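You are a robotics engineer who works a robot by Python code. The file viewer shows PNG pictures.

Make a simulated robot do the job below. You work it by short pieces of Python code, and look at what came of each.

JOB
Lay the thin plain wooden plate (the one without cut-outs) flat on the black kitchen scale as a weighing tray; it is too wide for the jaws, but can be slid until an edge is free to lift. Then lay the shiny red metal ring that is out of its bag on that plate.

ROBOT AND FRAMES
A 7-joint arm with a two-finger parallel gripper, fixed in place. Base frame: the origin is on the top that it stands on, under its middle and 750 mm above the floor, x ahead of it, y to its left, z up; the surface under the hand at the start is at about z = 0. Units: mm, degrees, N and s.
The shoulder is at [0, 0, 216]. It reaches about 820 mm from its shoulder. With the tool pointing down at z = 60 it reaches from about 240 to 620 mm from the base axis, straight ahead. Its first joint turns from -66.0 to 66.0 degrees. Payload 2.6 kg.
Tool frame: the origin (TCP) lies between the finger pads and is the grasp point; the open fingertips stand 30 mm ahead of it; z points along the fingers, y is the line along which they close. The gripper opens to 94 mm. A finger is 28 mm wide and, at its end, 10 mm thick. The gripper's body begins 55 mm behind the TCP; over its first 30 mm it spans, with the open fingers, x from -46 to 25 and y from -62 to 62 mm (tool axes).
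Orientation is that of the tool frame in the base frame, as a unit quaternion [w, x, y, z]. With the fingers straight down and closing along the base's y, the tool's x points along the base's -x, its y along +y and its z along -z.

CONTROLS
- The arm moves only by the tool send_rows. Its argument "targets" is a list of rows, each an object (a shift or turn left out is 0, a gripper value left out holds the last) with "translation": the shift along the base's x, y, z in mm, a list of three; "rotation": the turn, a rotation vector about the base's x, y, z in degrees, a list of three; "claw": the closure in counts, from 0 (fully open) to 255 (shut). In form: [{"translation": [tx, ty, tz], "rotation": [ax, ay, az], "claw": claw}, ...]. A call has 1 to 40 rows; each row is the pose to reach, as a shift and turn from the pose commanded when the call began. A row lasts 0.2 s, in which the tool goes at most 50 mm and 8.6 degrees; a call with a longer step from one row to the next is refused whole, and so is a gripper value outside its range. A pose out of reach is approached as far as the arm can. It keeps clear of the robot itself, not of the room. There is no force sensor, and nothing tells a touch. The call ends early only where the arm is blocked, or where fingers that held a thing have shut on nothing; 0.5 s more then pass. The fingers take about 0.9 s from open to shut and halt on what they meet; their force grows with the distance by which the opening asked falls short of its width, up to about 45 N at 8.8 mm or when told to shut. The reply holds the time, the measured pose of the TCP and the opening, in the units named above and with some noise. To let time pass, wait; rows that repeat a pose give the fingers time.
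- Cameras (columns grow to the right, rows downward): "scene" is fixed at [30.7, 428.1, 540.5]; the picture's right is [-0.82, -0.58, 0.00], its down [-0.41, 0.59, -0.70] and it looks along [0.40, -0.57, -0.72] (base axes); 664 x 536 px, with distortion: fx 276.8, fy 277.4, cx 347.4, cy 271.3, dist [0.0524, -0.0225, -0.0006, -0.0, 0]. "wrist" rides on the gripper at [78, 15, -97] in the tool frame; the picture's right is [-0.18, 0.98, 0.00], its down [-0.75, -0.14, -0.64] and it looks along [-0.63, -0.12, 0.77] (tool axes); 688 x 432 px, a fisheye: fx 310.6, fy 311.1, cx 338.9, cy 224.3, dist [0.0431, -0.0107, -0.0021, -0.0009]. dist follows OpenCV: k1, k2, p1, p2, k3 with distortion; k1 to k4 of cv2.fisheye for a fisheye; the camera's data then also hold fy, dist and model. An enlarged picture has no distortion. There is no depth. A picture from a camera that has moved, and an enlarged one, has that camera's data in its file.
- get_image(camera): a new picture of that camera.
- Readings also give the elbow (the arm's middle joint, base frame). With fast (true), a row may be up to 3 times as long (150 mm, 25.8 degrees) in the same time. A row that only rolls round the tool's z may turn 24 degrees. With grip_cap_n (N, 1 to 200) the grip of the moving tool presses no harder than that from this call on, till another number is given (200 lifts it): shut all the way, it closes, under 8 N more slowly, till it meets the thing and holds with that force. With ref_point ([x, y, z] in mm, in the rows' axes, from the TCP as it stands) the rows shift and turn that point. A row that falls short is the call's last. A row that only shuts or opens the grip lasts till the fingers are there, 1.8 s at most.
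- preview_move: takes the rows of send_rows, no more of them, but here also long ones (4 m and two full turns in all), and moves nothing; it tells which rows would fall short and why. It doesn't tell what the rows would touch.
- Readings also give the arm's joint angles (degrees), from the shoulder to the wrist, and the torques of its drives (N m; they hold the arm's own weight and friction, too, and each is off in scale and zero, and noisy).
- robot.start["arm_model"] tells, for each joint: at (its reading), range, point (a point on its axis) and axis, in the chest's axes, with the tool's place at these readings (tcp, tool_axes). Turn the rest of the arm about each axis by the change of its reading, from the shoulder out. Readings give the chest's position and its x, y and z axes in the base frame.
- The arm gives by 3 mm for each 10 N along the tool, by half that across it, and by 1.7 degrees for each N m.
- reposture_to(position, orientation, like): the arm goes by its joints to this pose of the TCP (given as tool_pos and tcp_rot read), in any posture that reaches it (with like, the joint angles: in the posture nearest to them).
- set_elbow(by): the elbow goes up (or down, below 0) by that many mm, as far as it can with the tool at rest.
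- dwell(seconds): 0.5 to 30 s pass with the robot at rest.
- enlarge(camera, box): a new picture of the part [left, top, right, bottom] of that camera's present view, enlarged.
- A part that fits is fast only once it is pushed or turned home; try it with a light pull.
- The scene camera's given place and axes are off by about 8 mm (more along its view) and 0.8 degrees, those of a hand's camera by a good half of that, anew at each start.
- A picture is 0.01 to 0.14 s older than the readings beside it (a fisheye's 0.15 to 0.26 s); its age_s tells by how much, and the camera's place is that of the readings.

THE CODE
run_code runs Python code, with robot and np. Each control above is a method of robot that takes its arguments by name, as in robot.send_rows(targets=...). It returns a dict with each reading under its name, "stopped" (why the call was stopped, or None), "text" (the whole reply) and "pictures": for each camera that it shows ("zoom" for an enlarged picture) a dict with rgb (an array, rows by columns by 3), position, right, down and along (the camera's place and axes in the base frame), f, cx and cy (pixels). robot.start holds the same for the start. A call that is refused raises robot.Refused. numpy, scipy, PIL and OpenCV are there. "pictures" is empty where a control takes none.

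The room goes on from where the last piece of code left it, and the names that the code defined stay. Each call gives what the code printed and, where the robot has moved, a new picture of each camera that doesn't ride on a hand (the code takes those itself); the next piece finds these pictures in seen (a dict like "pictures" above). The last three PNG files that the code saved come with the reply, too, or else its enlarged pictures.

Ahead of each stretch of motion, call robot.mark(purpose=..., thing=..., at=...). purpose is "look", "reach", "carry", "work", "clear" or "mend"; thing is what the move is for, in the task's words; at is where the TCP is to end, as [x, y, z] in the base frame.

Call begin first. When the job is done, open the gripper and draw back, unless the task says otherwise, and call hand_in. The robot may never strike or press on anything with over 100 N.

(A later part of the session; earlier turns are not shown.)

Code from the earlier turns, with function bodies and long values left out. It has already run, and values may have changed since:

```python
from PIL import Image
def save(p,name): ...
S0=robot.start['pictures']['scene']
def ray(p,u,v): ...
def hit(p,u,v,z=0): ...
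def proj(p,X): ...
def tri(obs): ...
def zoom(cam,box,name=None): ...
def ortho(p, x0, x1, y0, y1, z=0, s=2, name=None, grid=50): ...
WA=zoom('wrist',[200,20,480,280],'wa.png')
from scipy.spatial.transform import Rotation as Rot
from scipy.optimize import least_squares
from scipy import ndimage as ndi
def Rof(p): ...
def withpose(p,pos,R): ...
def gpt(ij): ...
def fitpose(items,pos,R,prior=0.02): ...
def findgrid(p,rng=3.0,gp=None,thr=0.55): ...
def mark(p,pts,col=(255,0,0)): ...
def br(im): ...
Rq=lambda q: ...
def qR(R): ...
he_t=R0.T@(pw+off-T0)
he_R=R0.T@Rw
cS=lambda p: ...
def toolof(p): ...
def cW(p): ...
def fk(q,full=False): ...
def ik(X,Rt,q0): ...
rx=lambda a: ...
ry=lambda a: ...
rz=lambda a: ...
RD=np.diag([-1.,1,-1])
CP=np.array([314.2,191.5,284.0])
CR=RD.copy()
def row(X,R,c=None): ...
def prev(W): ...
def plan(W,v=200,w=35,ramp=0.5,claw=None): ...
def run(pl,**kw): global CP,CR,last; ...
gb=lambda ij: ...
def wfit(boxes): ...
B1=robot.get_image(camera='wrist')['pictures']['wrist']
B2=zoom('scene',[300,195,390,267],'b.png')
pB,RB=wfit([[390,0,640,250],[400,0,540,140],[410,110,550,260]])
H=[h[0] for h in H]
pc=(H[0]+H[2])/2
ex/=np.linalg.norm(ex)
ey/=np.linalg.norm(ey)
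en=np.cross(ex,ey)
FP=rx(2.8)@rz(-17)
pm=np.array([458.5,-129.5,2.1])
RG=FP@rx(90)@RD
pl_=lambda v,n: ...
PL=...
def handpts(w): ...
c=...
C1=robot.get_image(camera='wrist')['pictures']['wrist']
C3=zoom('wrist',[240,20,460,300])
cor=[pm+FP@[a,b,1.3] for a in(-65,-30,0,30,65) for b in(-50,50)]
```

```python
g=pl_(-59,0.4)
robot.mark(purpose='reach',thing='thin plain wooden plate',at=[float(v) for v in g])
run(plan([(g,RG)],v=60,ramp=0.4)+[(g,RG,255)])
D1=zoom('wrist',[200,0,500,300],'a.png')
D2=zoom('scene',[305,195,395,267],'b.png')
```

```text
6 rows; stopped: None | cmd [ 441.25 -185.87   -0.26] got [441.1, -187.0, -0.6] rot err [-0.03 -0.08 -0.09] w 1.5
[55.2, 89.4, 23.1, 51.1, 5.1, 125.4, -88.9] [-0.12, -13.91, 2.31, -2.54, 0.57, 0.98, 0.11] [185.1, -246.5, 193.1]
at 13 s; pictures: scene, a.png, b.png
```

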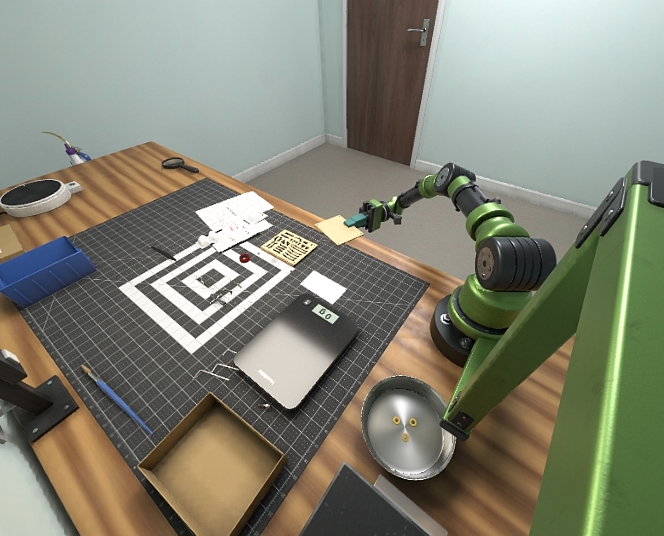

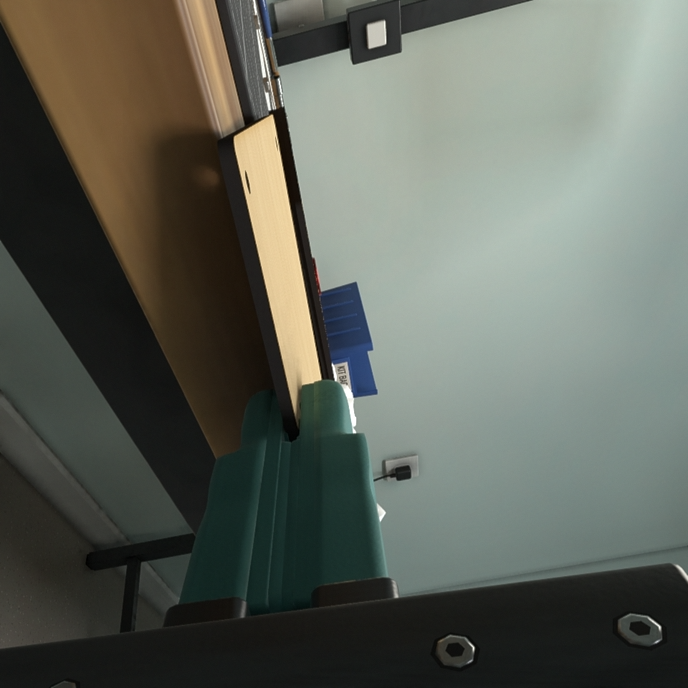

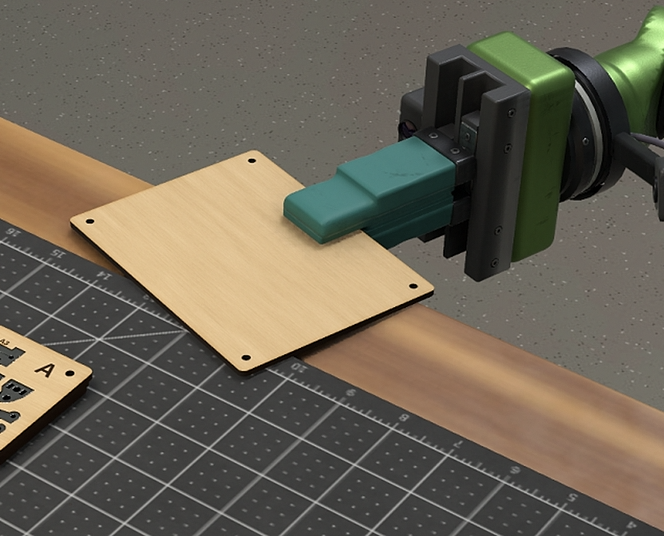

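```python
TH=27;RT=rx(90-TH)@RD
tp=np.array([281,312,21.5])-109*RT[:,2]+1.3*RT[:,1];print(tp)
PL=plan([(g+[0,-1,40],FP@rx(87)@RD,1.8),([425,-150,112],rz(-14)@rx(76)@RD),([345,40,138],rz(-6)@rx(66)@RD),(tp+[3,-18,34],RT),(tp+[0,0,13],RT,1.5)],v=170)
plate=np.array([(x,0,z) for x in(-65,65) for z in(9,109)],float)
for X,R,c in PL:
    Q=X+handpts(3)@R.T;Q=Q[Q[:,1]>-152]
    print(X.round(),(X+plate@R.T)[:,2].min().round(),Q[:,2].min().round() if len(Q) else None)
t=prev(PL);print(t)
if t.startswith('every row'):
    robot.mark(purpose='carry',thing='thin plain wooden plate',at=[float(v) for v in tp])
    run(PL)
    E1=robot.get_image(camera='wrist')['pictures']['wrist'];Image.fromarray(E1['rgb']).resize((1376,864),Image.LANCZOS).save('a.png')
    E2=zoom('scene',[220,275,390,412],'b.png')
```

```text
[281.   215.47  72.14]
[ 441. -186.    3.] 2.0 None
[ 441. -187.   12.] 11.0 None
[ 441. -187.   31.] 30.0 None
[ 440. -184.   57.] 51.0 44.0
[ 433. -168.   92.] 74.0 75.0
[ 424. -149.  113.] 86.0 94.0
[ 415. -126.  120.] 89.0 100.0
[403. -99. 126.] 91.0 106.0
[390. -67. 131.] 93.0 98.0
[376. -34. 135.] 94.0 104.0
[362.  -1. 137.] 95.0 108.0
[348.  32. 138.] 94.0 110.0
[336.  63. 137.] 92.0 110.0
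[321.  96. 134.] 87.0 108.0
[307. 130. 128.] 80.0 103.0
[295. 161. 120.] 71.0 96.0
[287. 187. 111.] 62.0 87.0
[282. 205. 100.] 50.0 76.0
[281. 213.  89.] 39.0 65.0
[281. 215.  85.] 36.0 61.0
every row is in reach
20 rows; stopped: None | cmd [281.   215.47  85.14] got [281.7, 215.3, 85.4] rot err [ 0.03 -0.28  0.23] w 1.5
[19.9, 34.2, 29.5, 135.5, 68.6, 55.0, -87.8] [-0.25, -8.12, 1.92, -1.31, 0.33, 1.09, 0.09] [185.8, -53.3, 457.8]
at 18 s; pictures: scene, a.png, b.png
```

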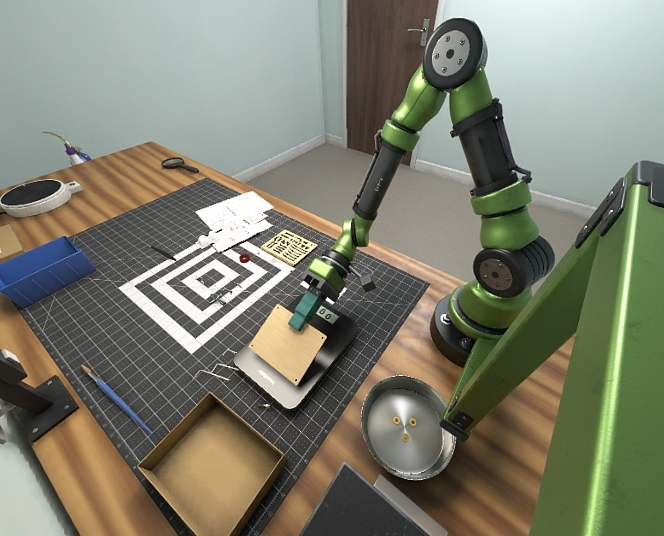

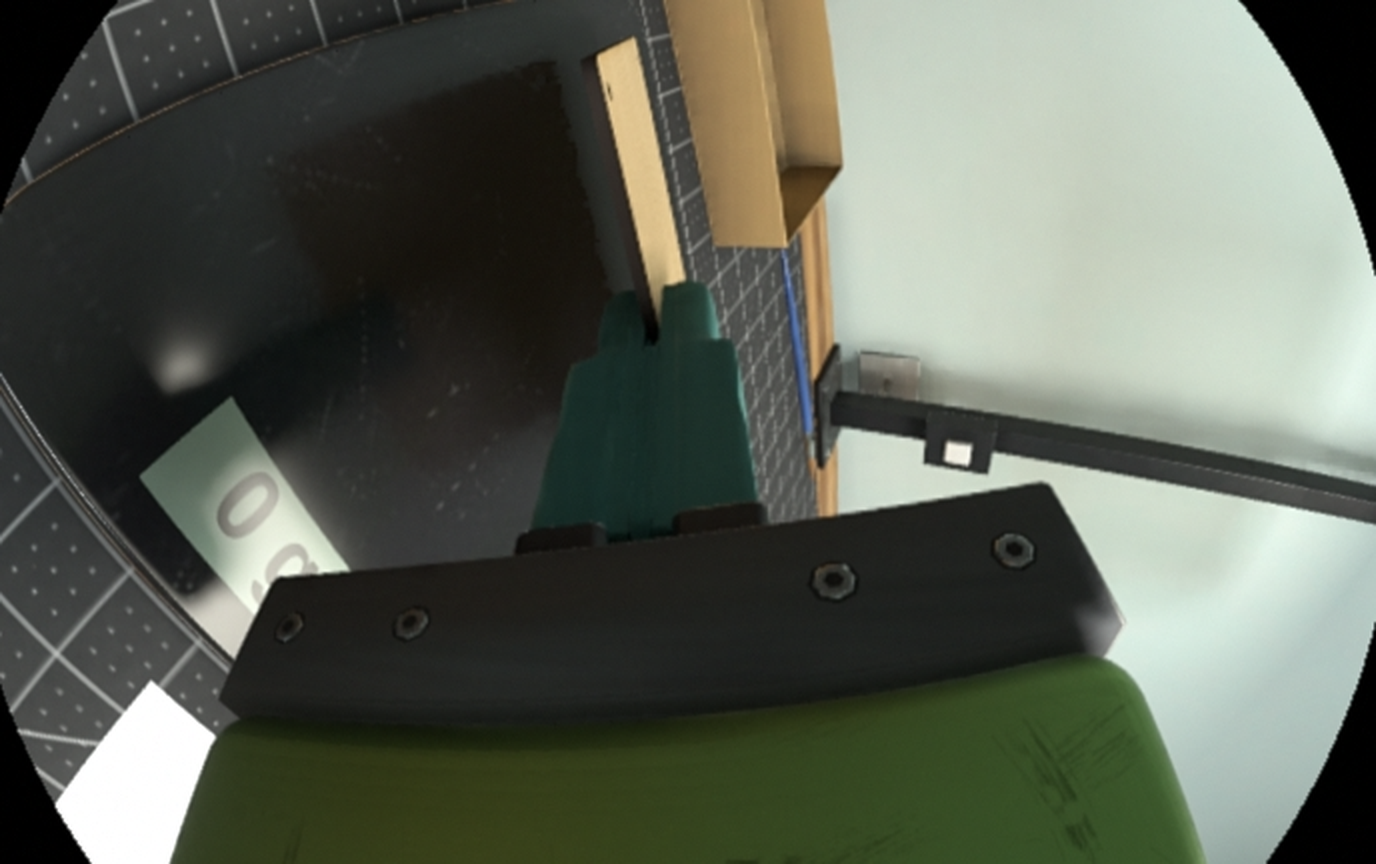

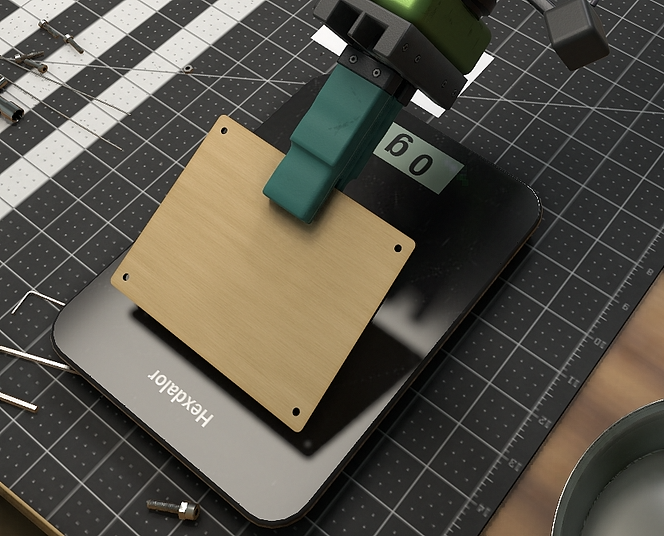

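```python
holes=np.array([(-58,1.3,16),(58,1.3,16),(58,1.3,102),(-58,1.3,102)],float)
uvh=np.array([(224,131),(398,248),(296,412),(125.5,277)])
print(proj(cS(E2),CP+holes@CR.T)-uvh)
s=least_squares(lambda x:np.r_[(proj(cS(E2),CP+(Rot.from_rotvec(x[3:],degrees=True).apply(holes)+x[:3])@CR.T)-uvh).ravel(),x[1]*.5,x[5]],np.zeros(6));print('in hand',s.x,s.fun)
print('display',tri([(cS(E2),462,167),(cW(E1),69.75,238.25)]),tri([(cS(E2),438,194),(cW(E1),115.75,198.25)]))
print('far corner',tri([(cS(E2),299,433),(cW(E1),317.5,18.5)]))
ZS=21.5;YF=312;wo=30
def lay(beta,d,Ez=None,clr=2.5):
    R=rx(90-beta)@RD;b=np.radians(beta)
    if Ez is None: Ez=clr+10*np.cos(b)+max(d,0)*np.sin(b)
    E=np.array([281,YF-np.sqrt(100**2-Ez**2),ZS+Ez])
    T=E+d*R[:,2] if d>=0 else E+[0,d,0]
    return T-30*R[:,2]+wo/2*R[:,1],R
LW=[lay(36,21,28.5),lay(46,20.5,clr=3),lay(54,12),lay(61,2),lay(65,-6)]
print(lay(27,20,32.5)[0]);[print(a[0]) for a in LW]
print(prev([(tp,RT)]+LW))
```

```text
[[-0.81 -1.21]
 [-1.6  -2.13]
 [-0.57 -2.58]
 [ 0.51 -1.  ]]
in hand [ 1.42  0.4   0.32 -0.55 -0.12 -0.29] [ 0.1  -0.01  0.    0.09 -0.13 -0.25  0.05  0.21  0.2  -0.29]
display (array([252.22, 141.94,  16.41]), [0.1, 0.1]) (array([250.8 , 166.15,  19.94]), [0.1, 0.1])
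far corner (array([214.88, 313.51,  38.08]), [0.1, 0.1])
[281.   215.33  71.91]
[281.   217.68  67.43]
[281.   219.29  63.45]
[281.   215.2   62.97]
[281.   211.96  62.36]
[281.   207.14  61.75]
every row is in reach
at 18 s; pictures: scene
```

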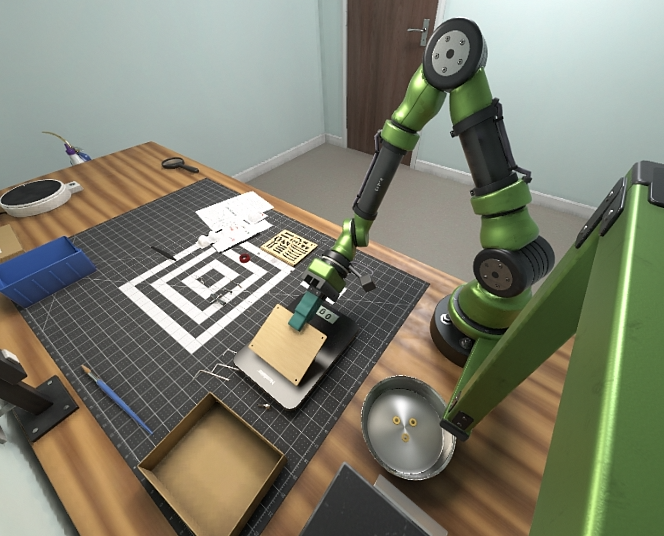

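```python
print('display',tri([(cS(E2),462,167),(cW(E1),69.75,238.25),(cW(WA),209,82)]),tri([(cS(E2),438,194),(cW(E1),115.75,198.25),(cW(WA),259,71)]))
tq=tp+[0,0,-0.7]
robot.mark(purpose='carry',thing='thin plain wooden plate',at=[float(v) for v in tq])
run(plan([(tq,RT)],v=35,ramp=0.4)+[(tq,RT,174)])
E3=robot.get_image(camera='wrist')['pictures']['wrist'];Image.fromarray(br(E3['rgb'])).resize((1376,864),Image.LANCZOS).save('a.png')
E4=zoom('scene',[220,275,390,412],'b.png')
```

```text
display (array([251.08, 142.43,  18.21]), [0.7, 0.8, 0.9]) (array([250.64, 166.65,  20.06]), [0.4, 0.6, 0.9])
5 rows; stopped: None | cmd [281.   215.47  71.44] got [280.2, 215.8, 72.1] rot err [-0.33  0.14  0.22] w 29.3
[19.4, 37.0, 28.8, 135.0, 69.6, 53.8, -89.7] [0.13, -7.95, 2.1, -1.2, 0.21, 1.16, 0.11] [199.6, -54.7, 446.9]
at 19 s; pictures: scene, a.png, b.png
```

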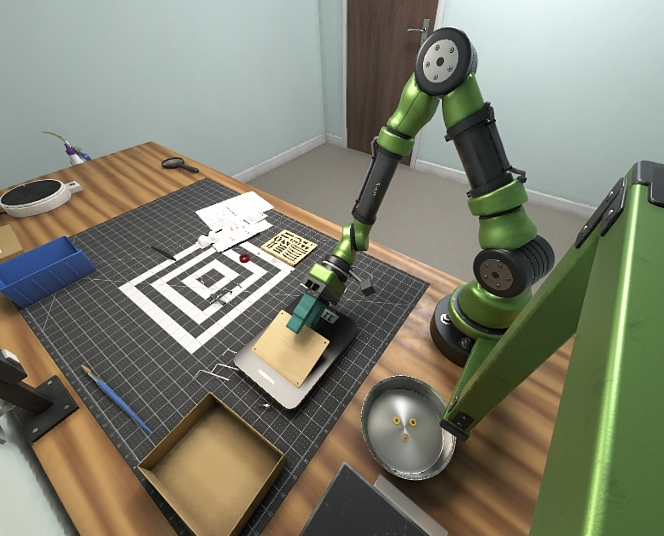

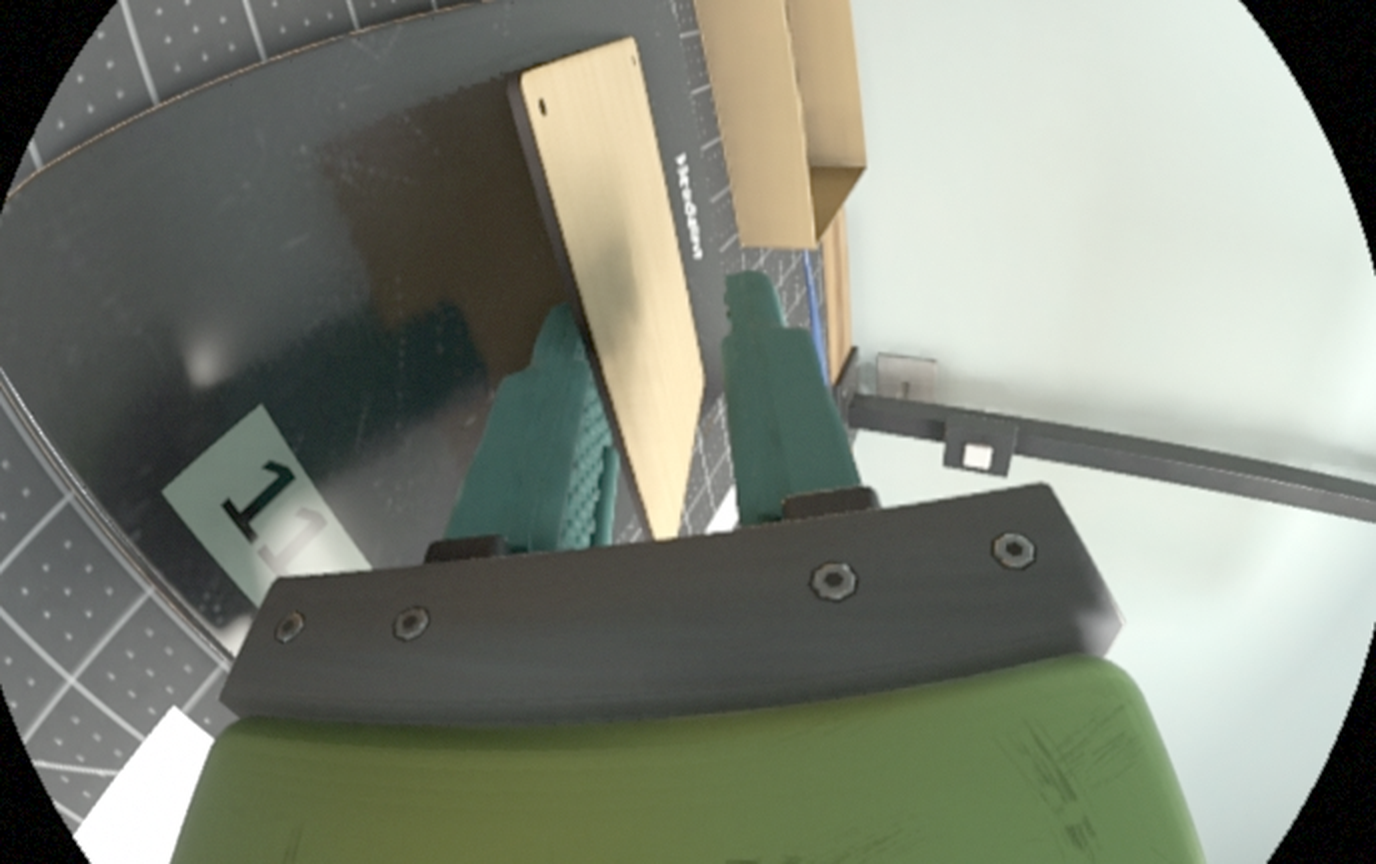

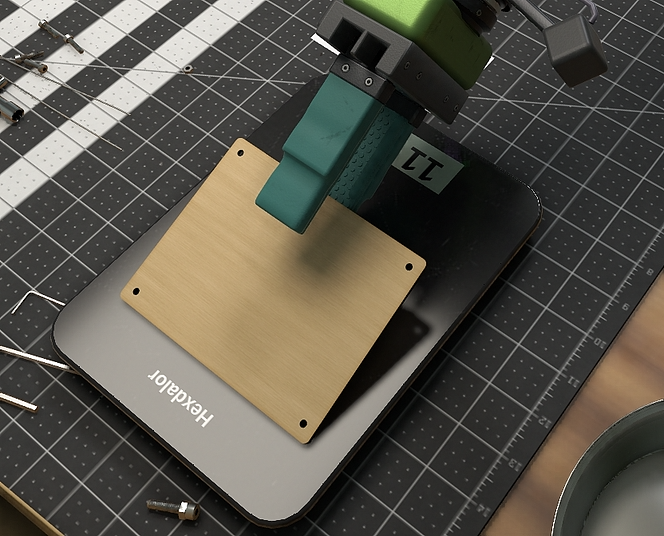

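```python
end=np.array([281,202,66.])
robot.mark(purpose='carry',thing='thin plain wooden plate',at=[float(v) for v in end])
run(plan(LW+[(end,rx(22)@RD)],v=22,w=18,ramp=0.4))
E5=robot.get_image(camera='wrist')['pictures']['wrist'];Image.fromarray(br(E5['rgb'])).resize((1376,864),Image.LANCZOS).save('a.png')
E6=zoom('scene',[220,275,390,412],'b.png')
E7=zoom('scene',[185,205,285,286],'c.png')
```

```text
15 rows; stopped: None | cmd [281. 202.  66.] got [281.1, 202.8, 64.9] rot err [ 0.15 -0.02  0.11] w 29.3
[-16.3, 18.5, 8.7, 130.5, 32.1, 32.0, -19.4] [0.32, -8.21, 0.35, -3.09, 0.29, 0.2, 0.06] [119.6, 38.7, 501.7]
at 23 s; pictures: scene, a.png, b.png, c.png
```

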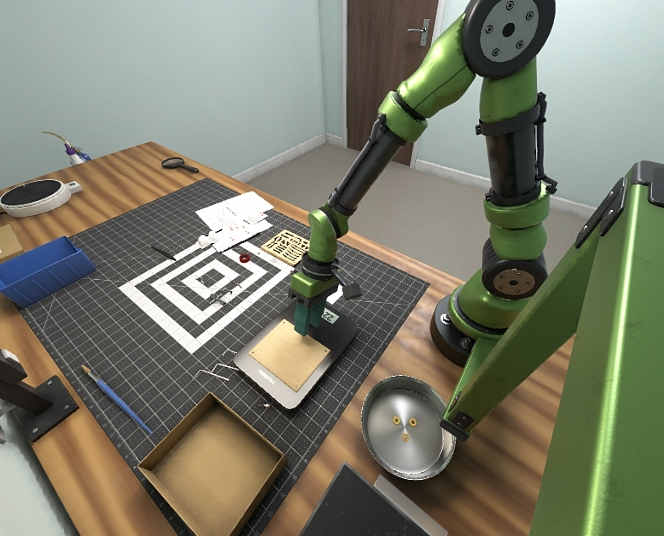

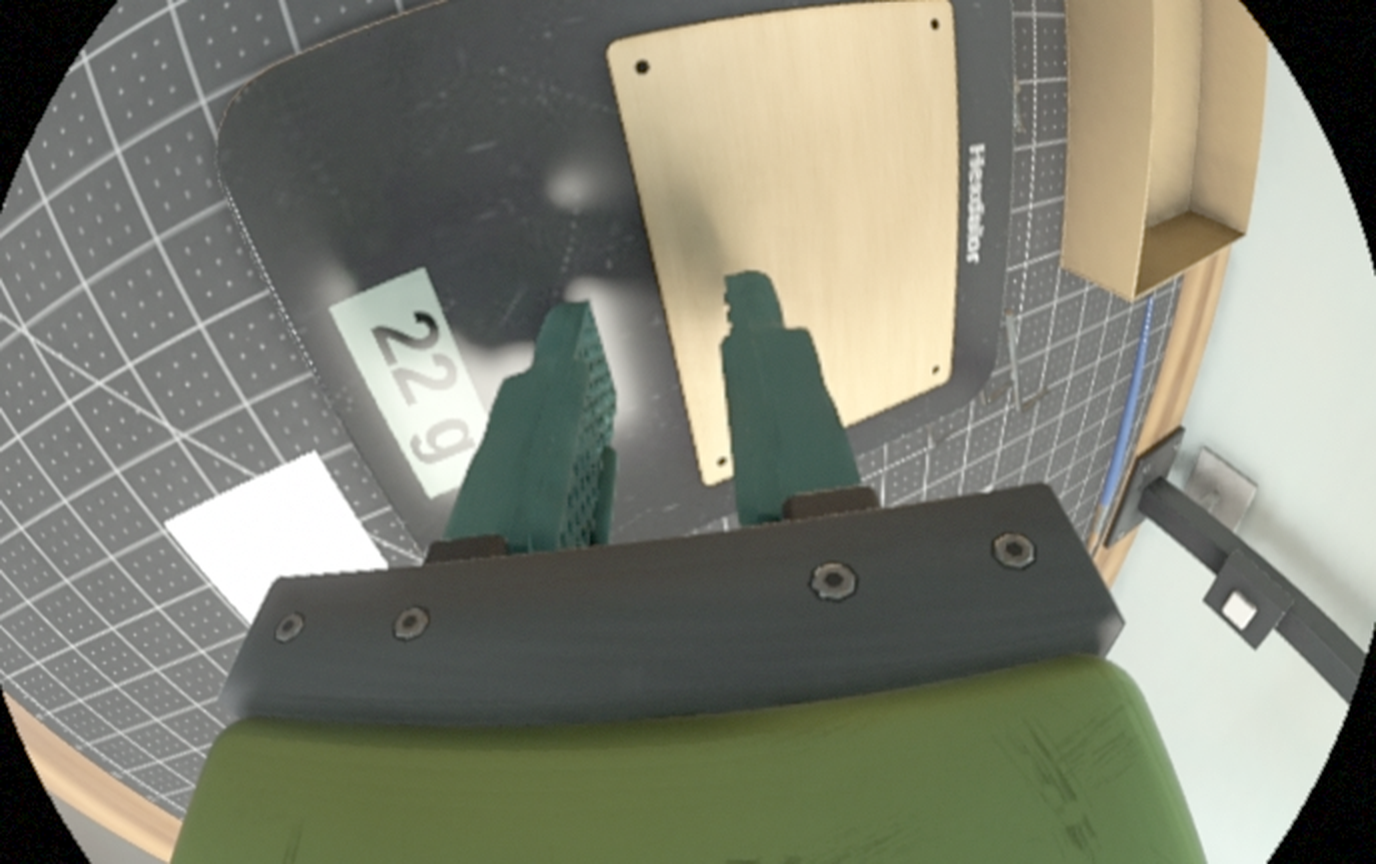

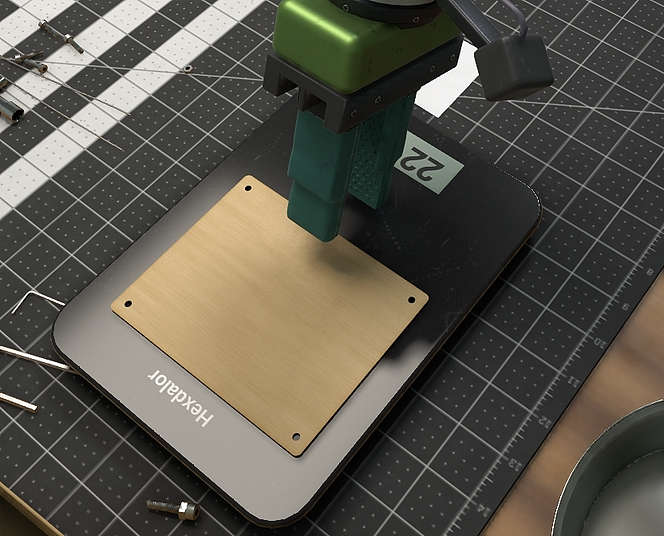

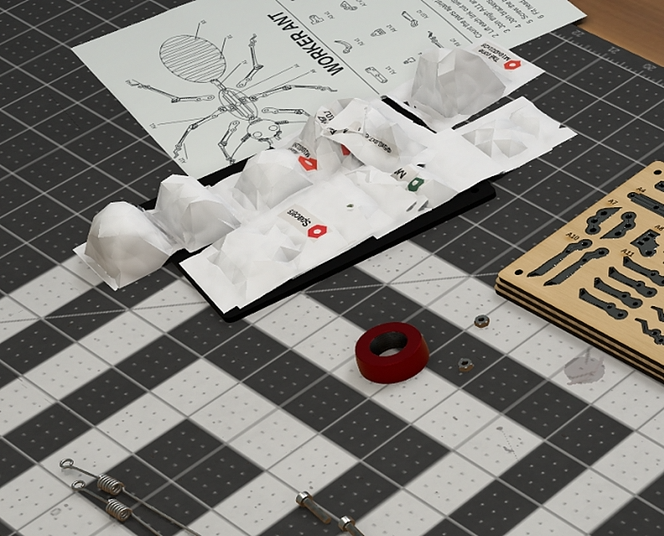

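```python
HH=[tri([(cS(E6),*a),(cW(E5),b[0]/2-.25,b[1]/2-.25)]) for a,b in [((248,188),(721,462)),((412,300),(642,67)),((296,437),(935,23)),((128,303.5),(936,370))]];print(HH)
HS=np.array([hit(cS(E6),*a,24) for a in [(248,188),(412,300),(296,437),(128,303.5)]]);print(HS,HS.mean(0))
print('nuts',hit(cS(E7),482,320,5),hit(cS(E7),465.5,364,5),'ring',hit(cS(E7),388.5,344,12.6))
RR=rz(25)@RD;rc=np.array([584,134,36.])
PL=plan([([290,198,92],rz(2)@rx(18)@RD,2),([430,168,120],rz(13)@rx(7)@RD),([572,137,84],RR),([584,134,58],RR,2)],claw=[(0.2,125)])
t=prev(PL+[(rc,RR)]);print(t)
if t.startswith('every row'):
    robot.mark(purpose='reach',thing='shiny red metal ring',at=[float(v) for v in rc])
    run(PL)
    G1=zoom('wrist',[230,70,450,290],'a.png')
    G2=zoom('scene',[210,220,290,285],'b.png')
```

```text
[(array([336.95, 226.88,  24.09]), [0.4, 0.4]), (array([219.99, 226.66,  24.66]), [0.0, 0.0]), (array([219.38, 312.88,  25.62]), [0.1, 0.1]), (array([335.74, 313.16,  25.35]), [0.3, 0.3])]
[[336.57 227.05  24.  ]
 [220.28 226.42  24.  ]
 [220.14 312.55  24.  ]
 [336.18 312.97  24.  ]] [278.29 269.75  24.  ]
nuts [571.62  96.28   5.  ] [556.26 118.86   5.  ] ring [583.72 133.89  12.6 ]
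every row is in reach
13 rows; stopped: None | cmd [584. 134.  58.] got [582.0, 133.5, 57.7] rot err [ 0.2   0.16 -0.04] w 47.6
[-13.9, 65.3, -3.1, 41.4, -22.3, 87.3, -38.7] [0.2, -16.0, -0.34, -5.28, 0.15, -0.01, 0.16] [287.1, 71.3, 318.9]
at 26 s; pictures: scene, a.png, b.png
```

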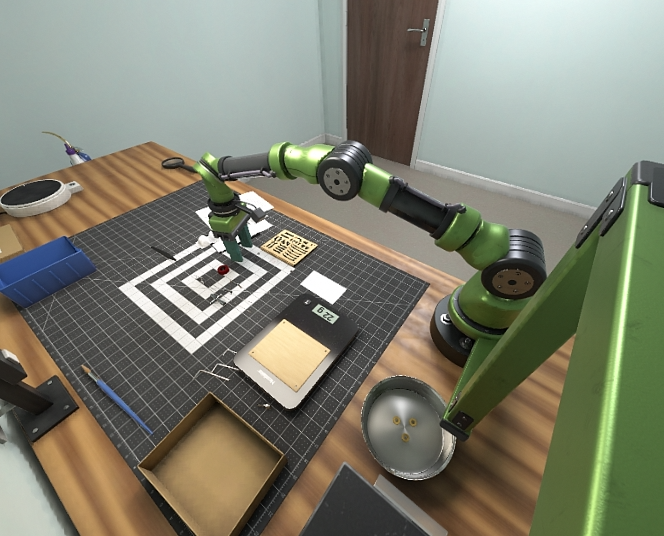

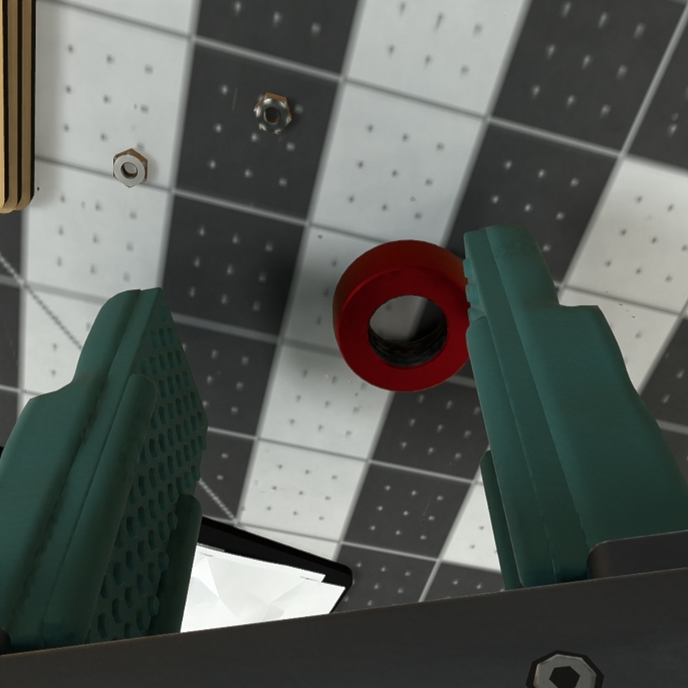

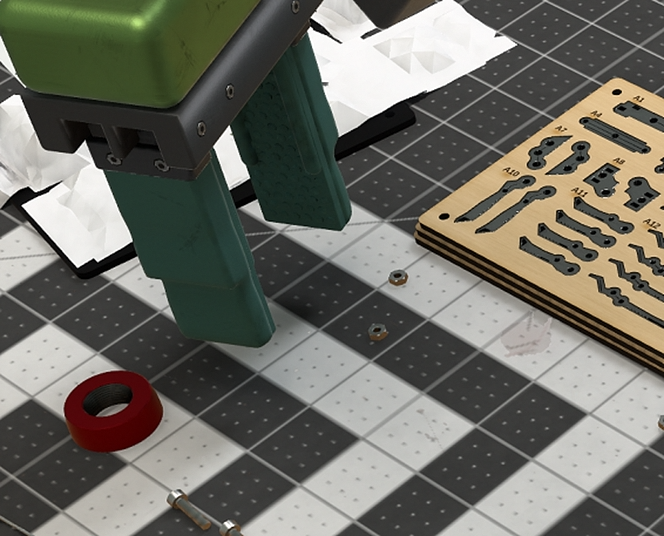

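```python
import time
def redc(p):
    a=p['rgb'].astype(int);m=(a[...,0]>45)&(a[...,0]>2.5*a[...,1])&(a[...,0]>2.2*a[...,2])
    l,n=ndi.label(m);k=np.argmax(np.bincount(l.ravel())[1:])+1;m=ndi.binary_fill_holes(l==k);v,u=ndi.center_of_mass(m);return u,v
print('before',hit(cS(E7),*redc(E7),8),'then',hit(cS(G2),*redc(G2),8))
G3=zoom('scene',[190,230,270,295]);print(hit(cS(G3),*redc(G3),8))
time.sleep(0.7)
G3=zoom('scene',[190,230,270,295],'b.png');print(hit(cS(G3),*redc(G3),8))
G4=robot.get_image(camera='wrist')['pictures']['wrist'];Image.fromarray(G4['rgb']).resize((1376,864),Image.LANCZOS).save('a.png')
G5=zoom('scene',[170,225,290,322]);ortho(cS(G5),480,680,80,300,3,4,'c.png',20);
```

```text
before [583.72 134.07   8.  ] then [593.13 196.27   8.  ]
[593.24 196.14   8.  ]
[593.24 196.13   8.  ]
at 26 s; pictures: b.png, a.png, c.png
```

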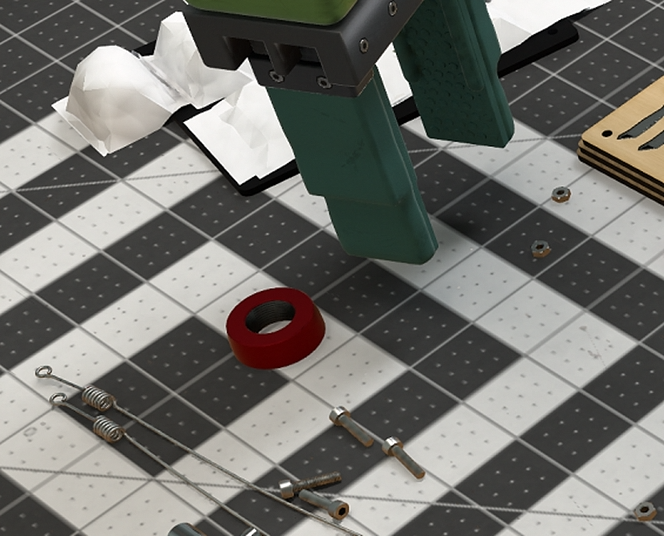

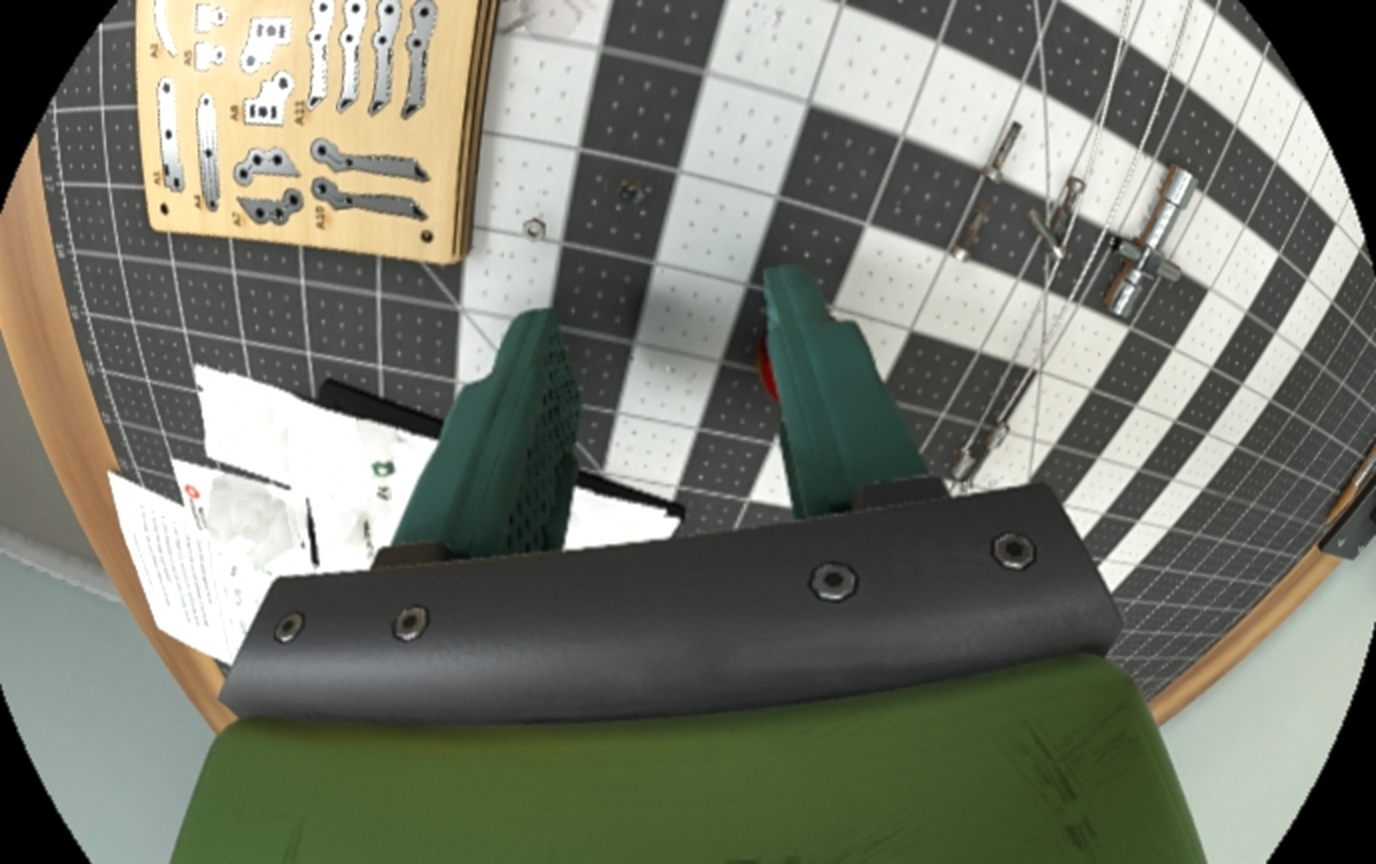

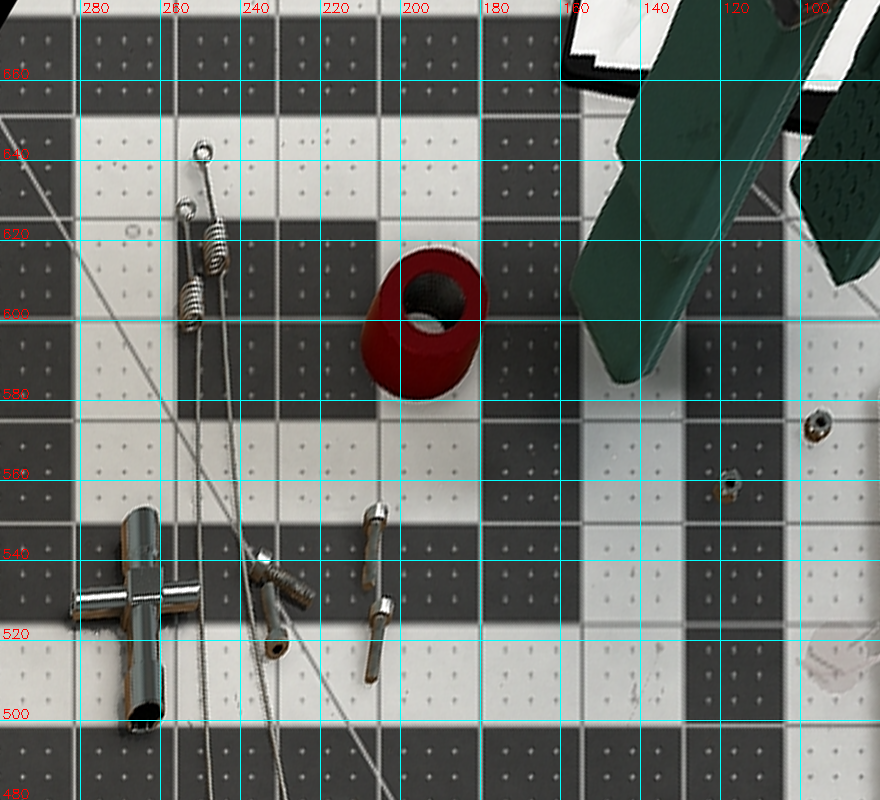

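```python
RR=rz(18.5)@ry(-6)@RD
tip=np.array([593.5,196.1,6.4]);rc=tip-30*RR[:,2];print(rc)
PL=plan([(rc+[0,0,20],RR)],v=110,ramp=0.4)
t=prev(PL+[(rc,RR)]);print(t)
if t.startswith('every row'):
    robot.mark(purpose='reach',thing='shiny red metal ring',at=[float(v) for v in rc])
    run(PL)
    G1=zoom('wrist',[230,70,450,290])
    G2=zoom('scene',[190,230,270,295],'b.png')
    print(hit(cW(G1),*redc(G1),8))
    Image.fromarray(mark(cW(G1),[[593.5,196.1,12.6]],(0,255,255))).save('a.png')
```

```text
[590.53 195.1   36.24]
every row is in reach
5 rows; stopped: None | cmd [590.53 195.1   56.24] got [589.3, 196.3, 57.6] rot err [ 0.06 -0.03  0.18] w 47.6
[-19.5, 66.0, -3.4, 40.5, -19.2, 79.8, -24.3] [0.0, -15.38, -0.52, -5.81, 0.02, 0.03, 0.07] [276.9, 95.2, 314.0]
[594.17 197.8    8.  ]
at 27 s; pictures: scene, b.png, a.png
```

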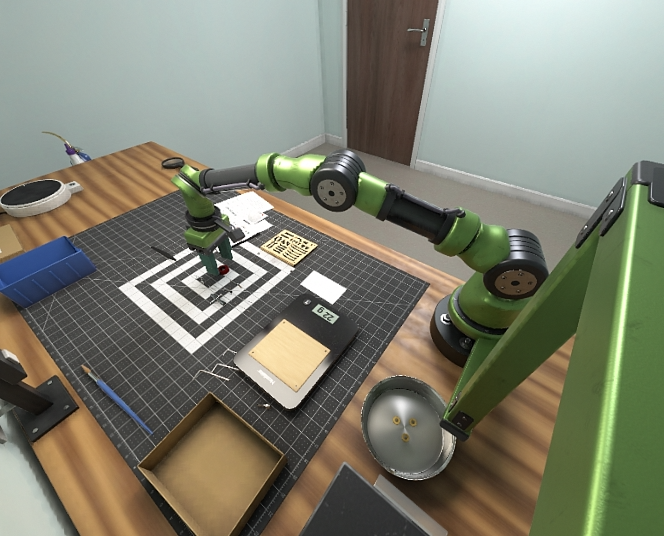

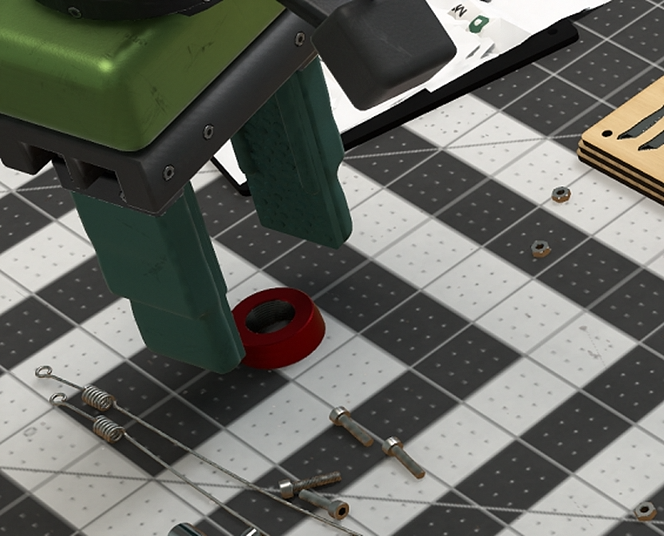

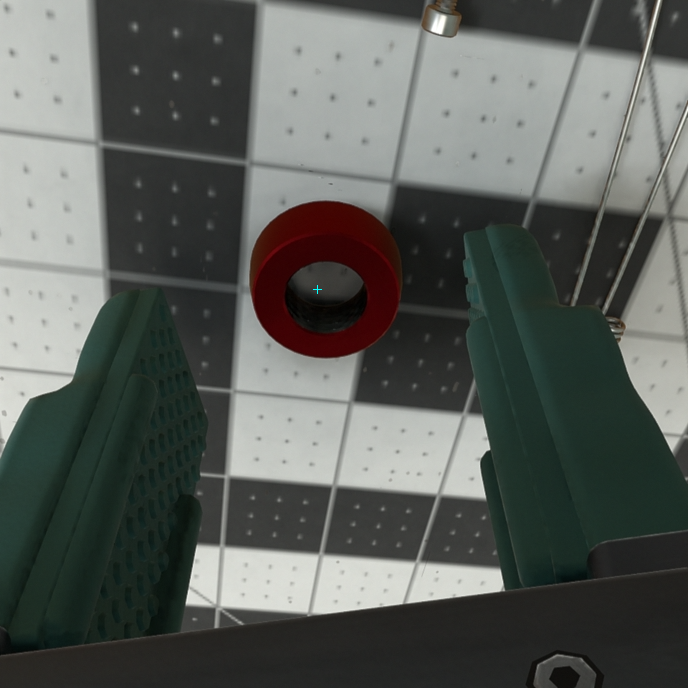

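```python
rc=rc+[0.4,0.6,-0.4]
robot.mark(purpose='reach',thing='shiny red metal ring',at=[float(v) for v in rc])
run(plan([(rc,RR)],v=45,ramp=0.4)+[(rc,RR,255)],grip_cap_n=25)
G1=zoom('wrist',[230,70,450,290],'a.png')
G2=zoom('scene',[190,230,270,295],'b.png')
E8=zoom('scene',[220,275,390,412],'c.png')
```

```text
6 rows; stopped: None | cmd [590.93 195.7   35.84] got [589.5, 196.1, 34.3] rot err [ 0.06 -0.03  0.18] w 28.7
[-19.4, 68.0, -3.1, 40.5, -18.6, 77.2, -23.3] [0.04, -15.68, -0.6, -5.8, 0.07, -0.01, 0.09] [282.2, 97.6, 305.8]
at 30 s; pictures: scene, a.png, b.png, c.png
```

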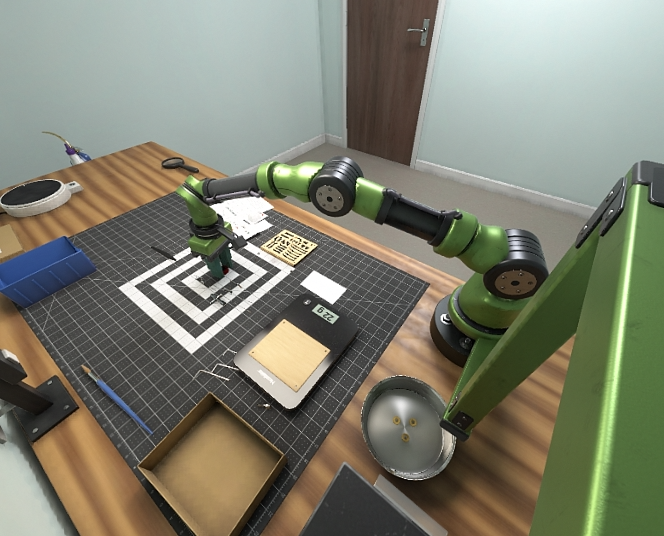

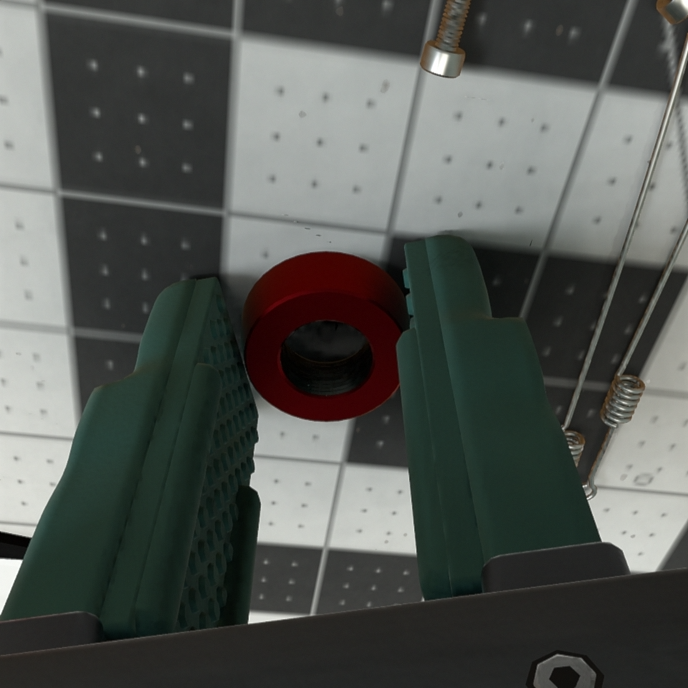

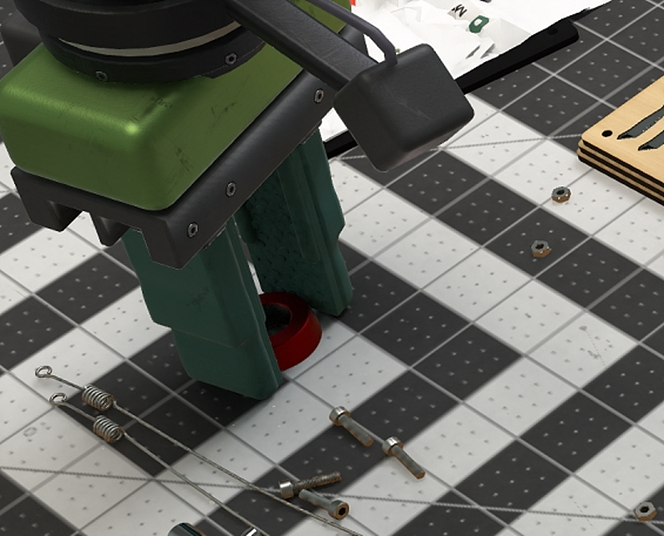

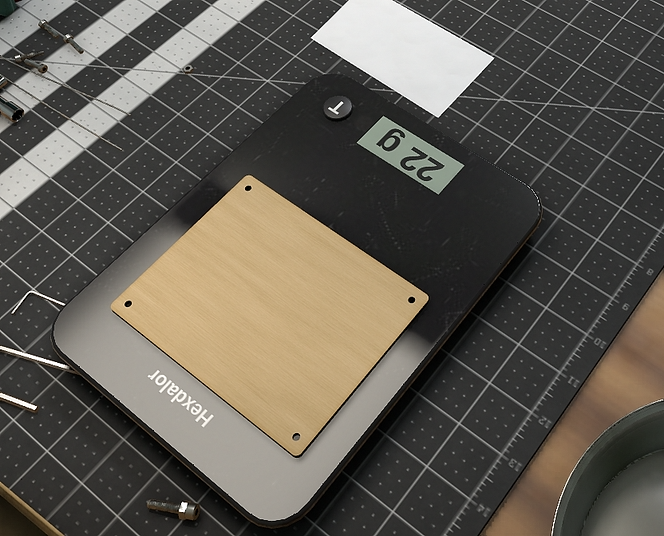

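```python
RQ=rz(28)@ry(-6)@RD
rp=np.array([278.3,269.8,6.0+21.2])-30*RQ[:,2];print(rp)
PL=plan([(rc+[-4,1,30],RR,2),([440,232,112],rz(23)@ry(-6)@RD),(rp+[8,-2,28],RQ),(rp+[0,0,8],RQ,2),(rp,RQ,7)],v=190)
t=prev(PL);print(t)
if t.startswith('every row'):
    robot.mark(purpose='carry',thing='shiny red metal ring',at=[float(v) for v in rp])
    run(PL)
    G1=robot.get_image(camera='wrist')['pictures']['wrist'];Image.fromarray(G1['rgb']).resize((1376,864),Image.LANCZOS).save('a.png')
    E9=zoom('scene',[220,275,390,412],'c.png')
```

```text
[275.53 268.33  57.04]
every row is in reach
16 rows; stopped: None | cmd [275.53 268.33  57.04] got [275.7, 267.5, 56.5] rot err [0.26 0.04 0.06] w 28.7
[-43.8, 24.7, 1.4, 118.2, -13.4, 36.5, 11.1] [-0.51, -9.38, -0.28, -3.37, 0.07, -0.11, 0.15] [113.6, 107.3, 486.3]
at 33 s; pictures: scene, a.png, c.png
```

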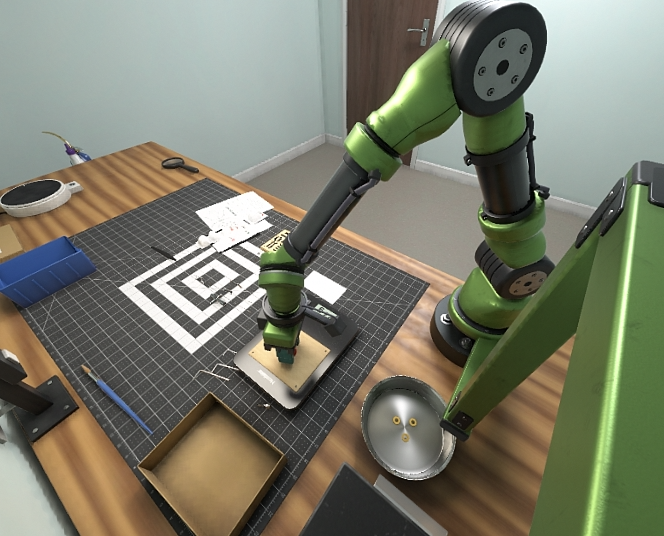

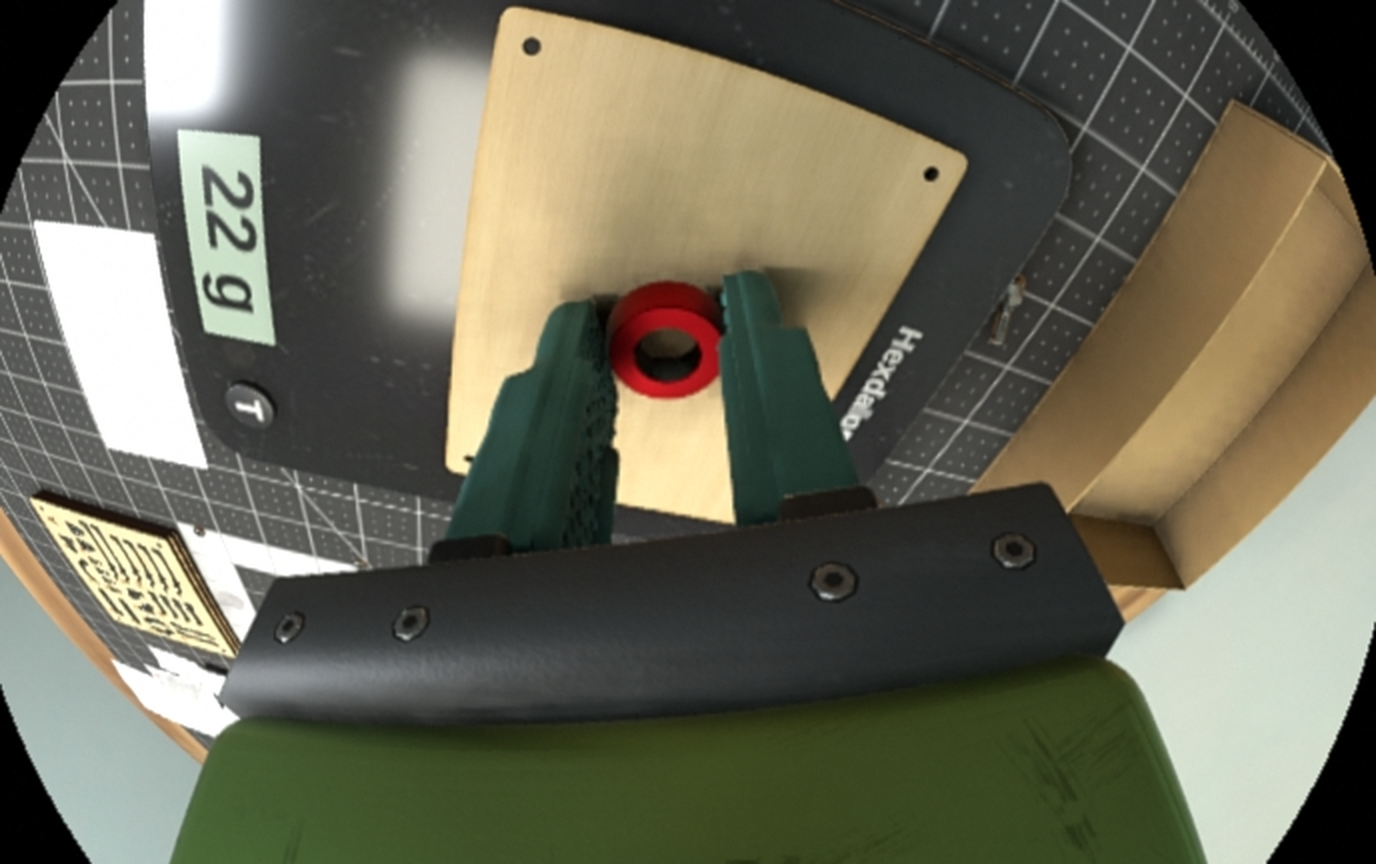

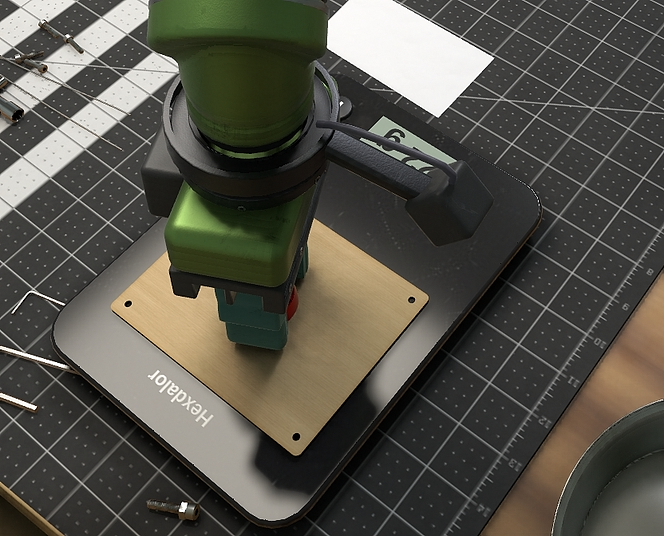

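```python
c=withpose(G1,CP+CR@he_t,CR@he_R)
d=np.linalg.norm(hit(c,265.25,22.75,24.3)-hit(c,465.25,86.75,24.3));zt=c['position'][2]-(c['position'][2]-24.3)*86.1/d;print('plate top',zt)
rq=rp-[0,0,float(np.clip(24.4-zt,0.7,2.0))]
up=np.array([292,232,190.])
run([(rq,RQ,None)])
robot.mark(purpose='clear',thing='shiny red metal ring',at=[float(v) for v in up])
run([(rq,RQ,125)]+plan([(rq+[0,0,30],RQ,2),(up,rz(22)@RD)],v=170,claw=[(0.35,0)]))
G1=robot.get_image(camera='wrist')['pictures']['wrist'];Image.fromarray(G1['rgb']).resize((1376,864),Image.LANCZOS).save('a.png')
E9=zoom('scene',[220,275,390,412],'c.png')
SF=robot.get_image(camera='scene')['pictures']['scene'];Image.fromarray(np.hstack([S0['rgb'],SF['rgb']])).save('b.png')
```

```text
plate top 23.980816241159033
1 rows; stopped: None | cmd [275.53 268.33  56.34] got [275.5, 267.5, 56.4] rot err [0.26 0.04 0.06] w 28.7
[-43.8, 24.7, 1.4, 118.2, -13.4, 36.4, 11.1] [0.02, -9.5, -0.16, -3.76, 0.04, 0.03, 0.11] [113.6, 107.3, 486.3]
9 rows; stopped: None | cmd [292. 232. 190.] got [292.7, 232.4, 190.3] rot err [-0.25  0.07  0.37] w 94.1
[-38.4, 11.4, 0.0, 107.1, -20.3, 72.6, -4.0] [-0.01, -7.98, -0.39, -5.58, 0.02, 0.17, 0.11] [66.9, 53.9, 514.6]
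at 36 s; pictures: scene, a.png, c.png, b.png
```

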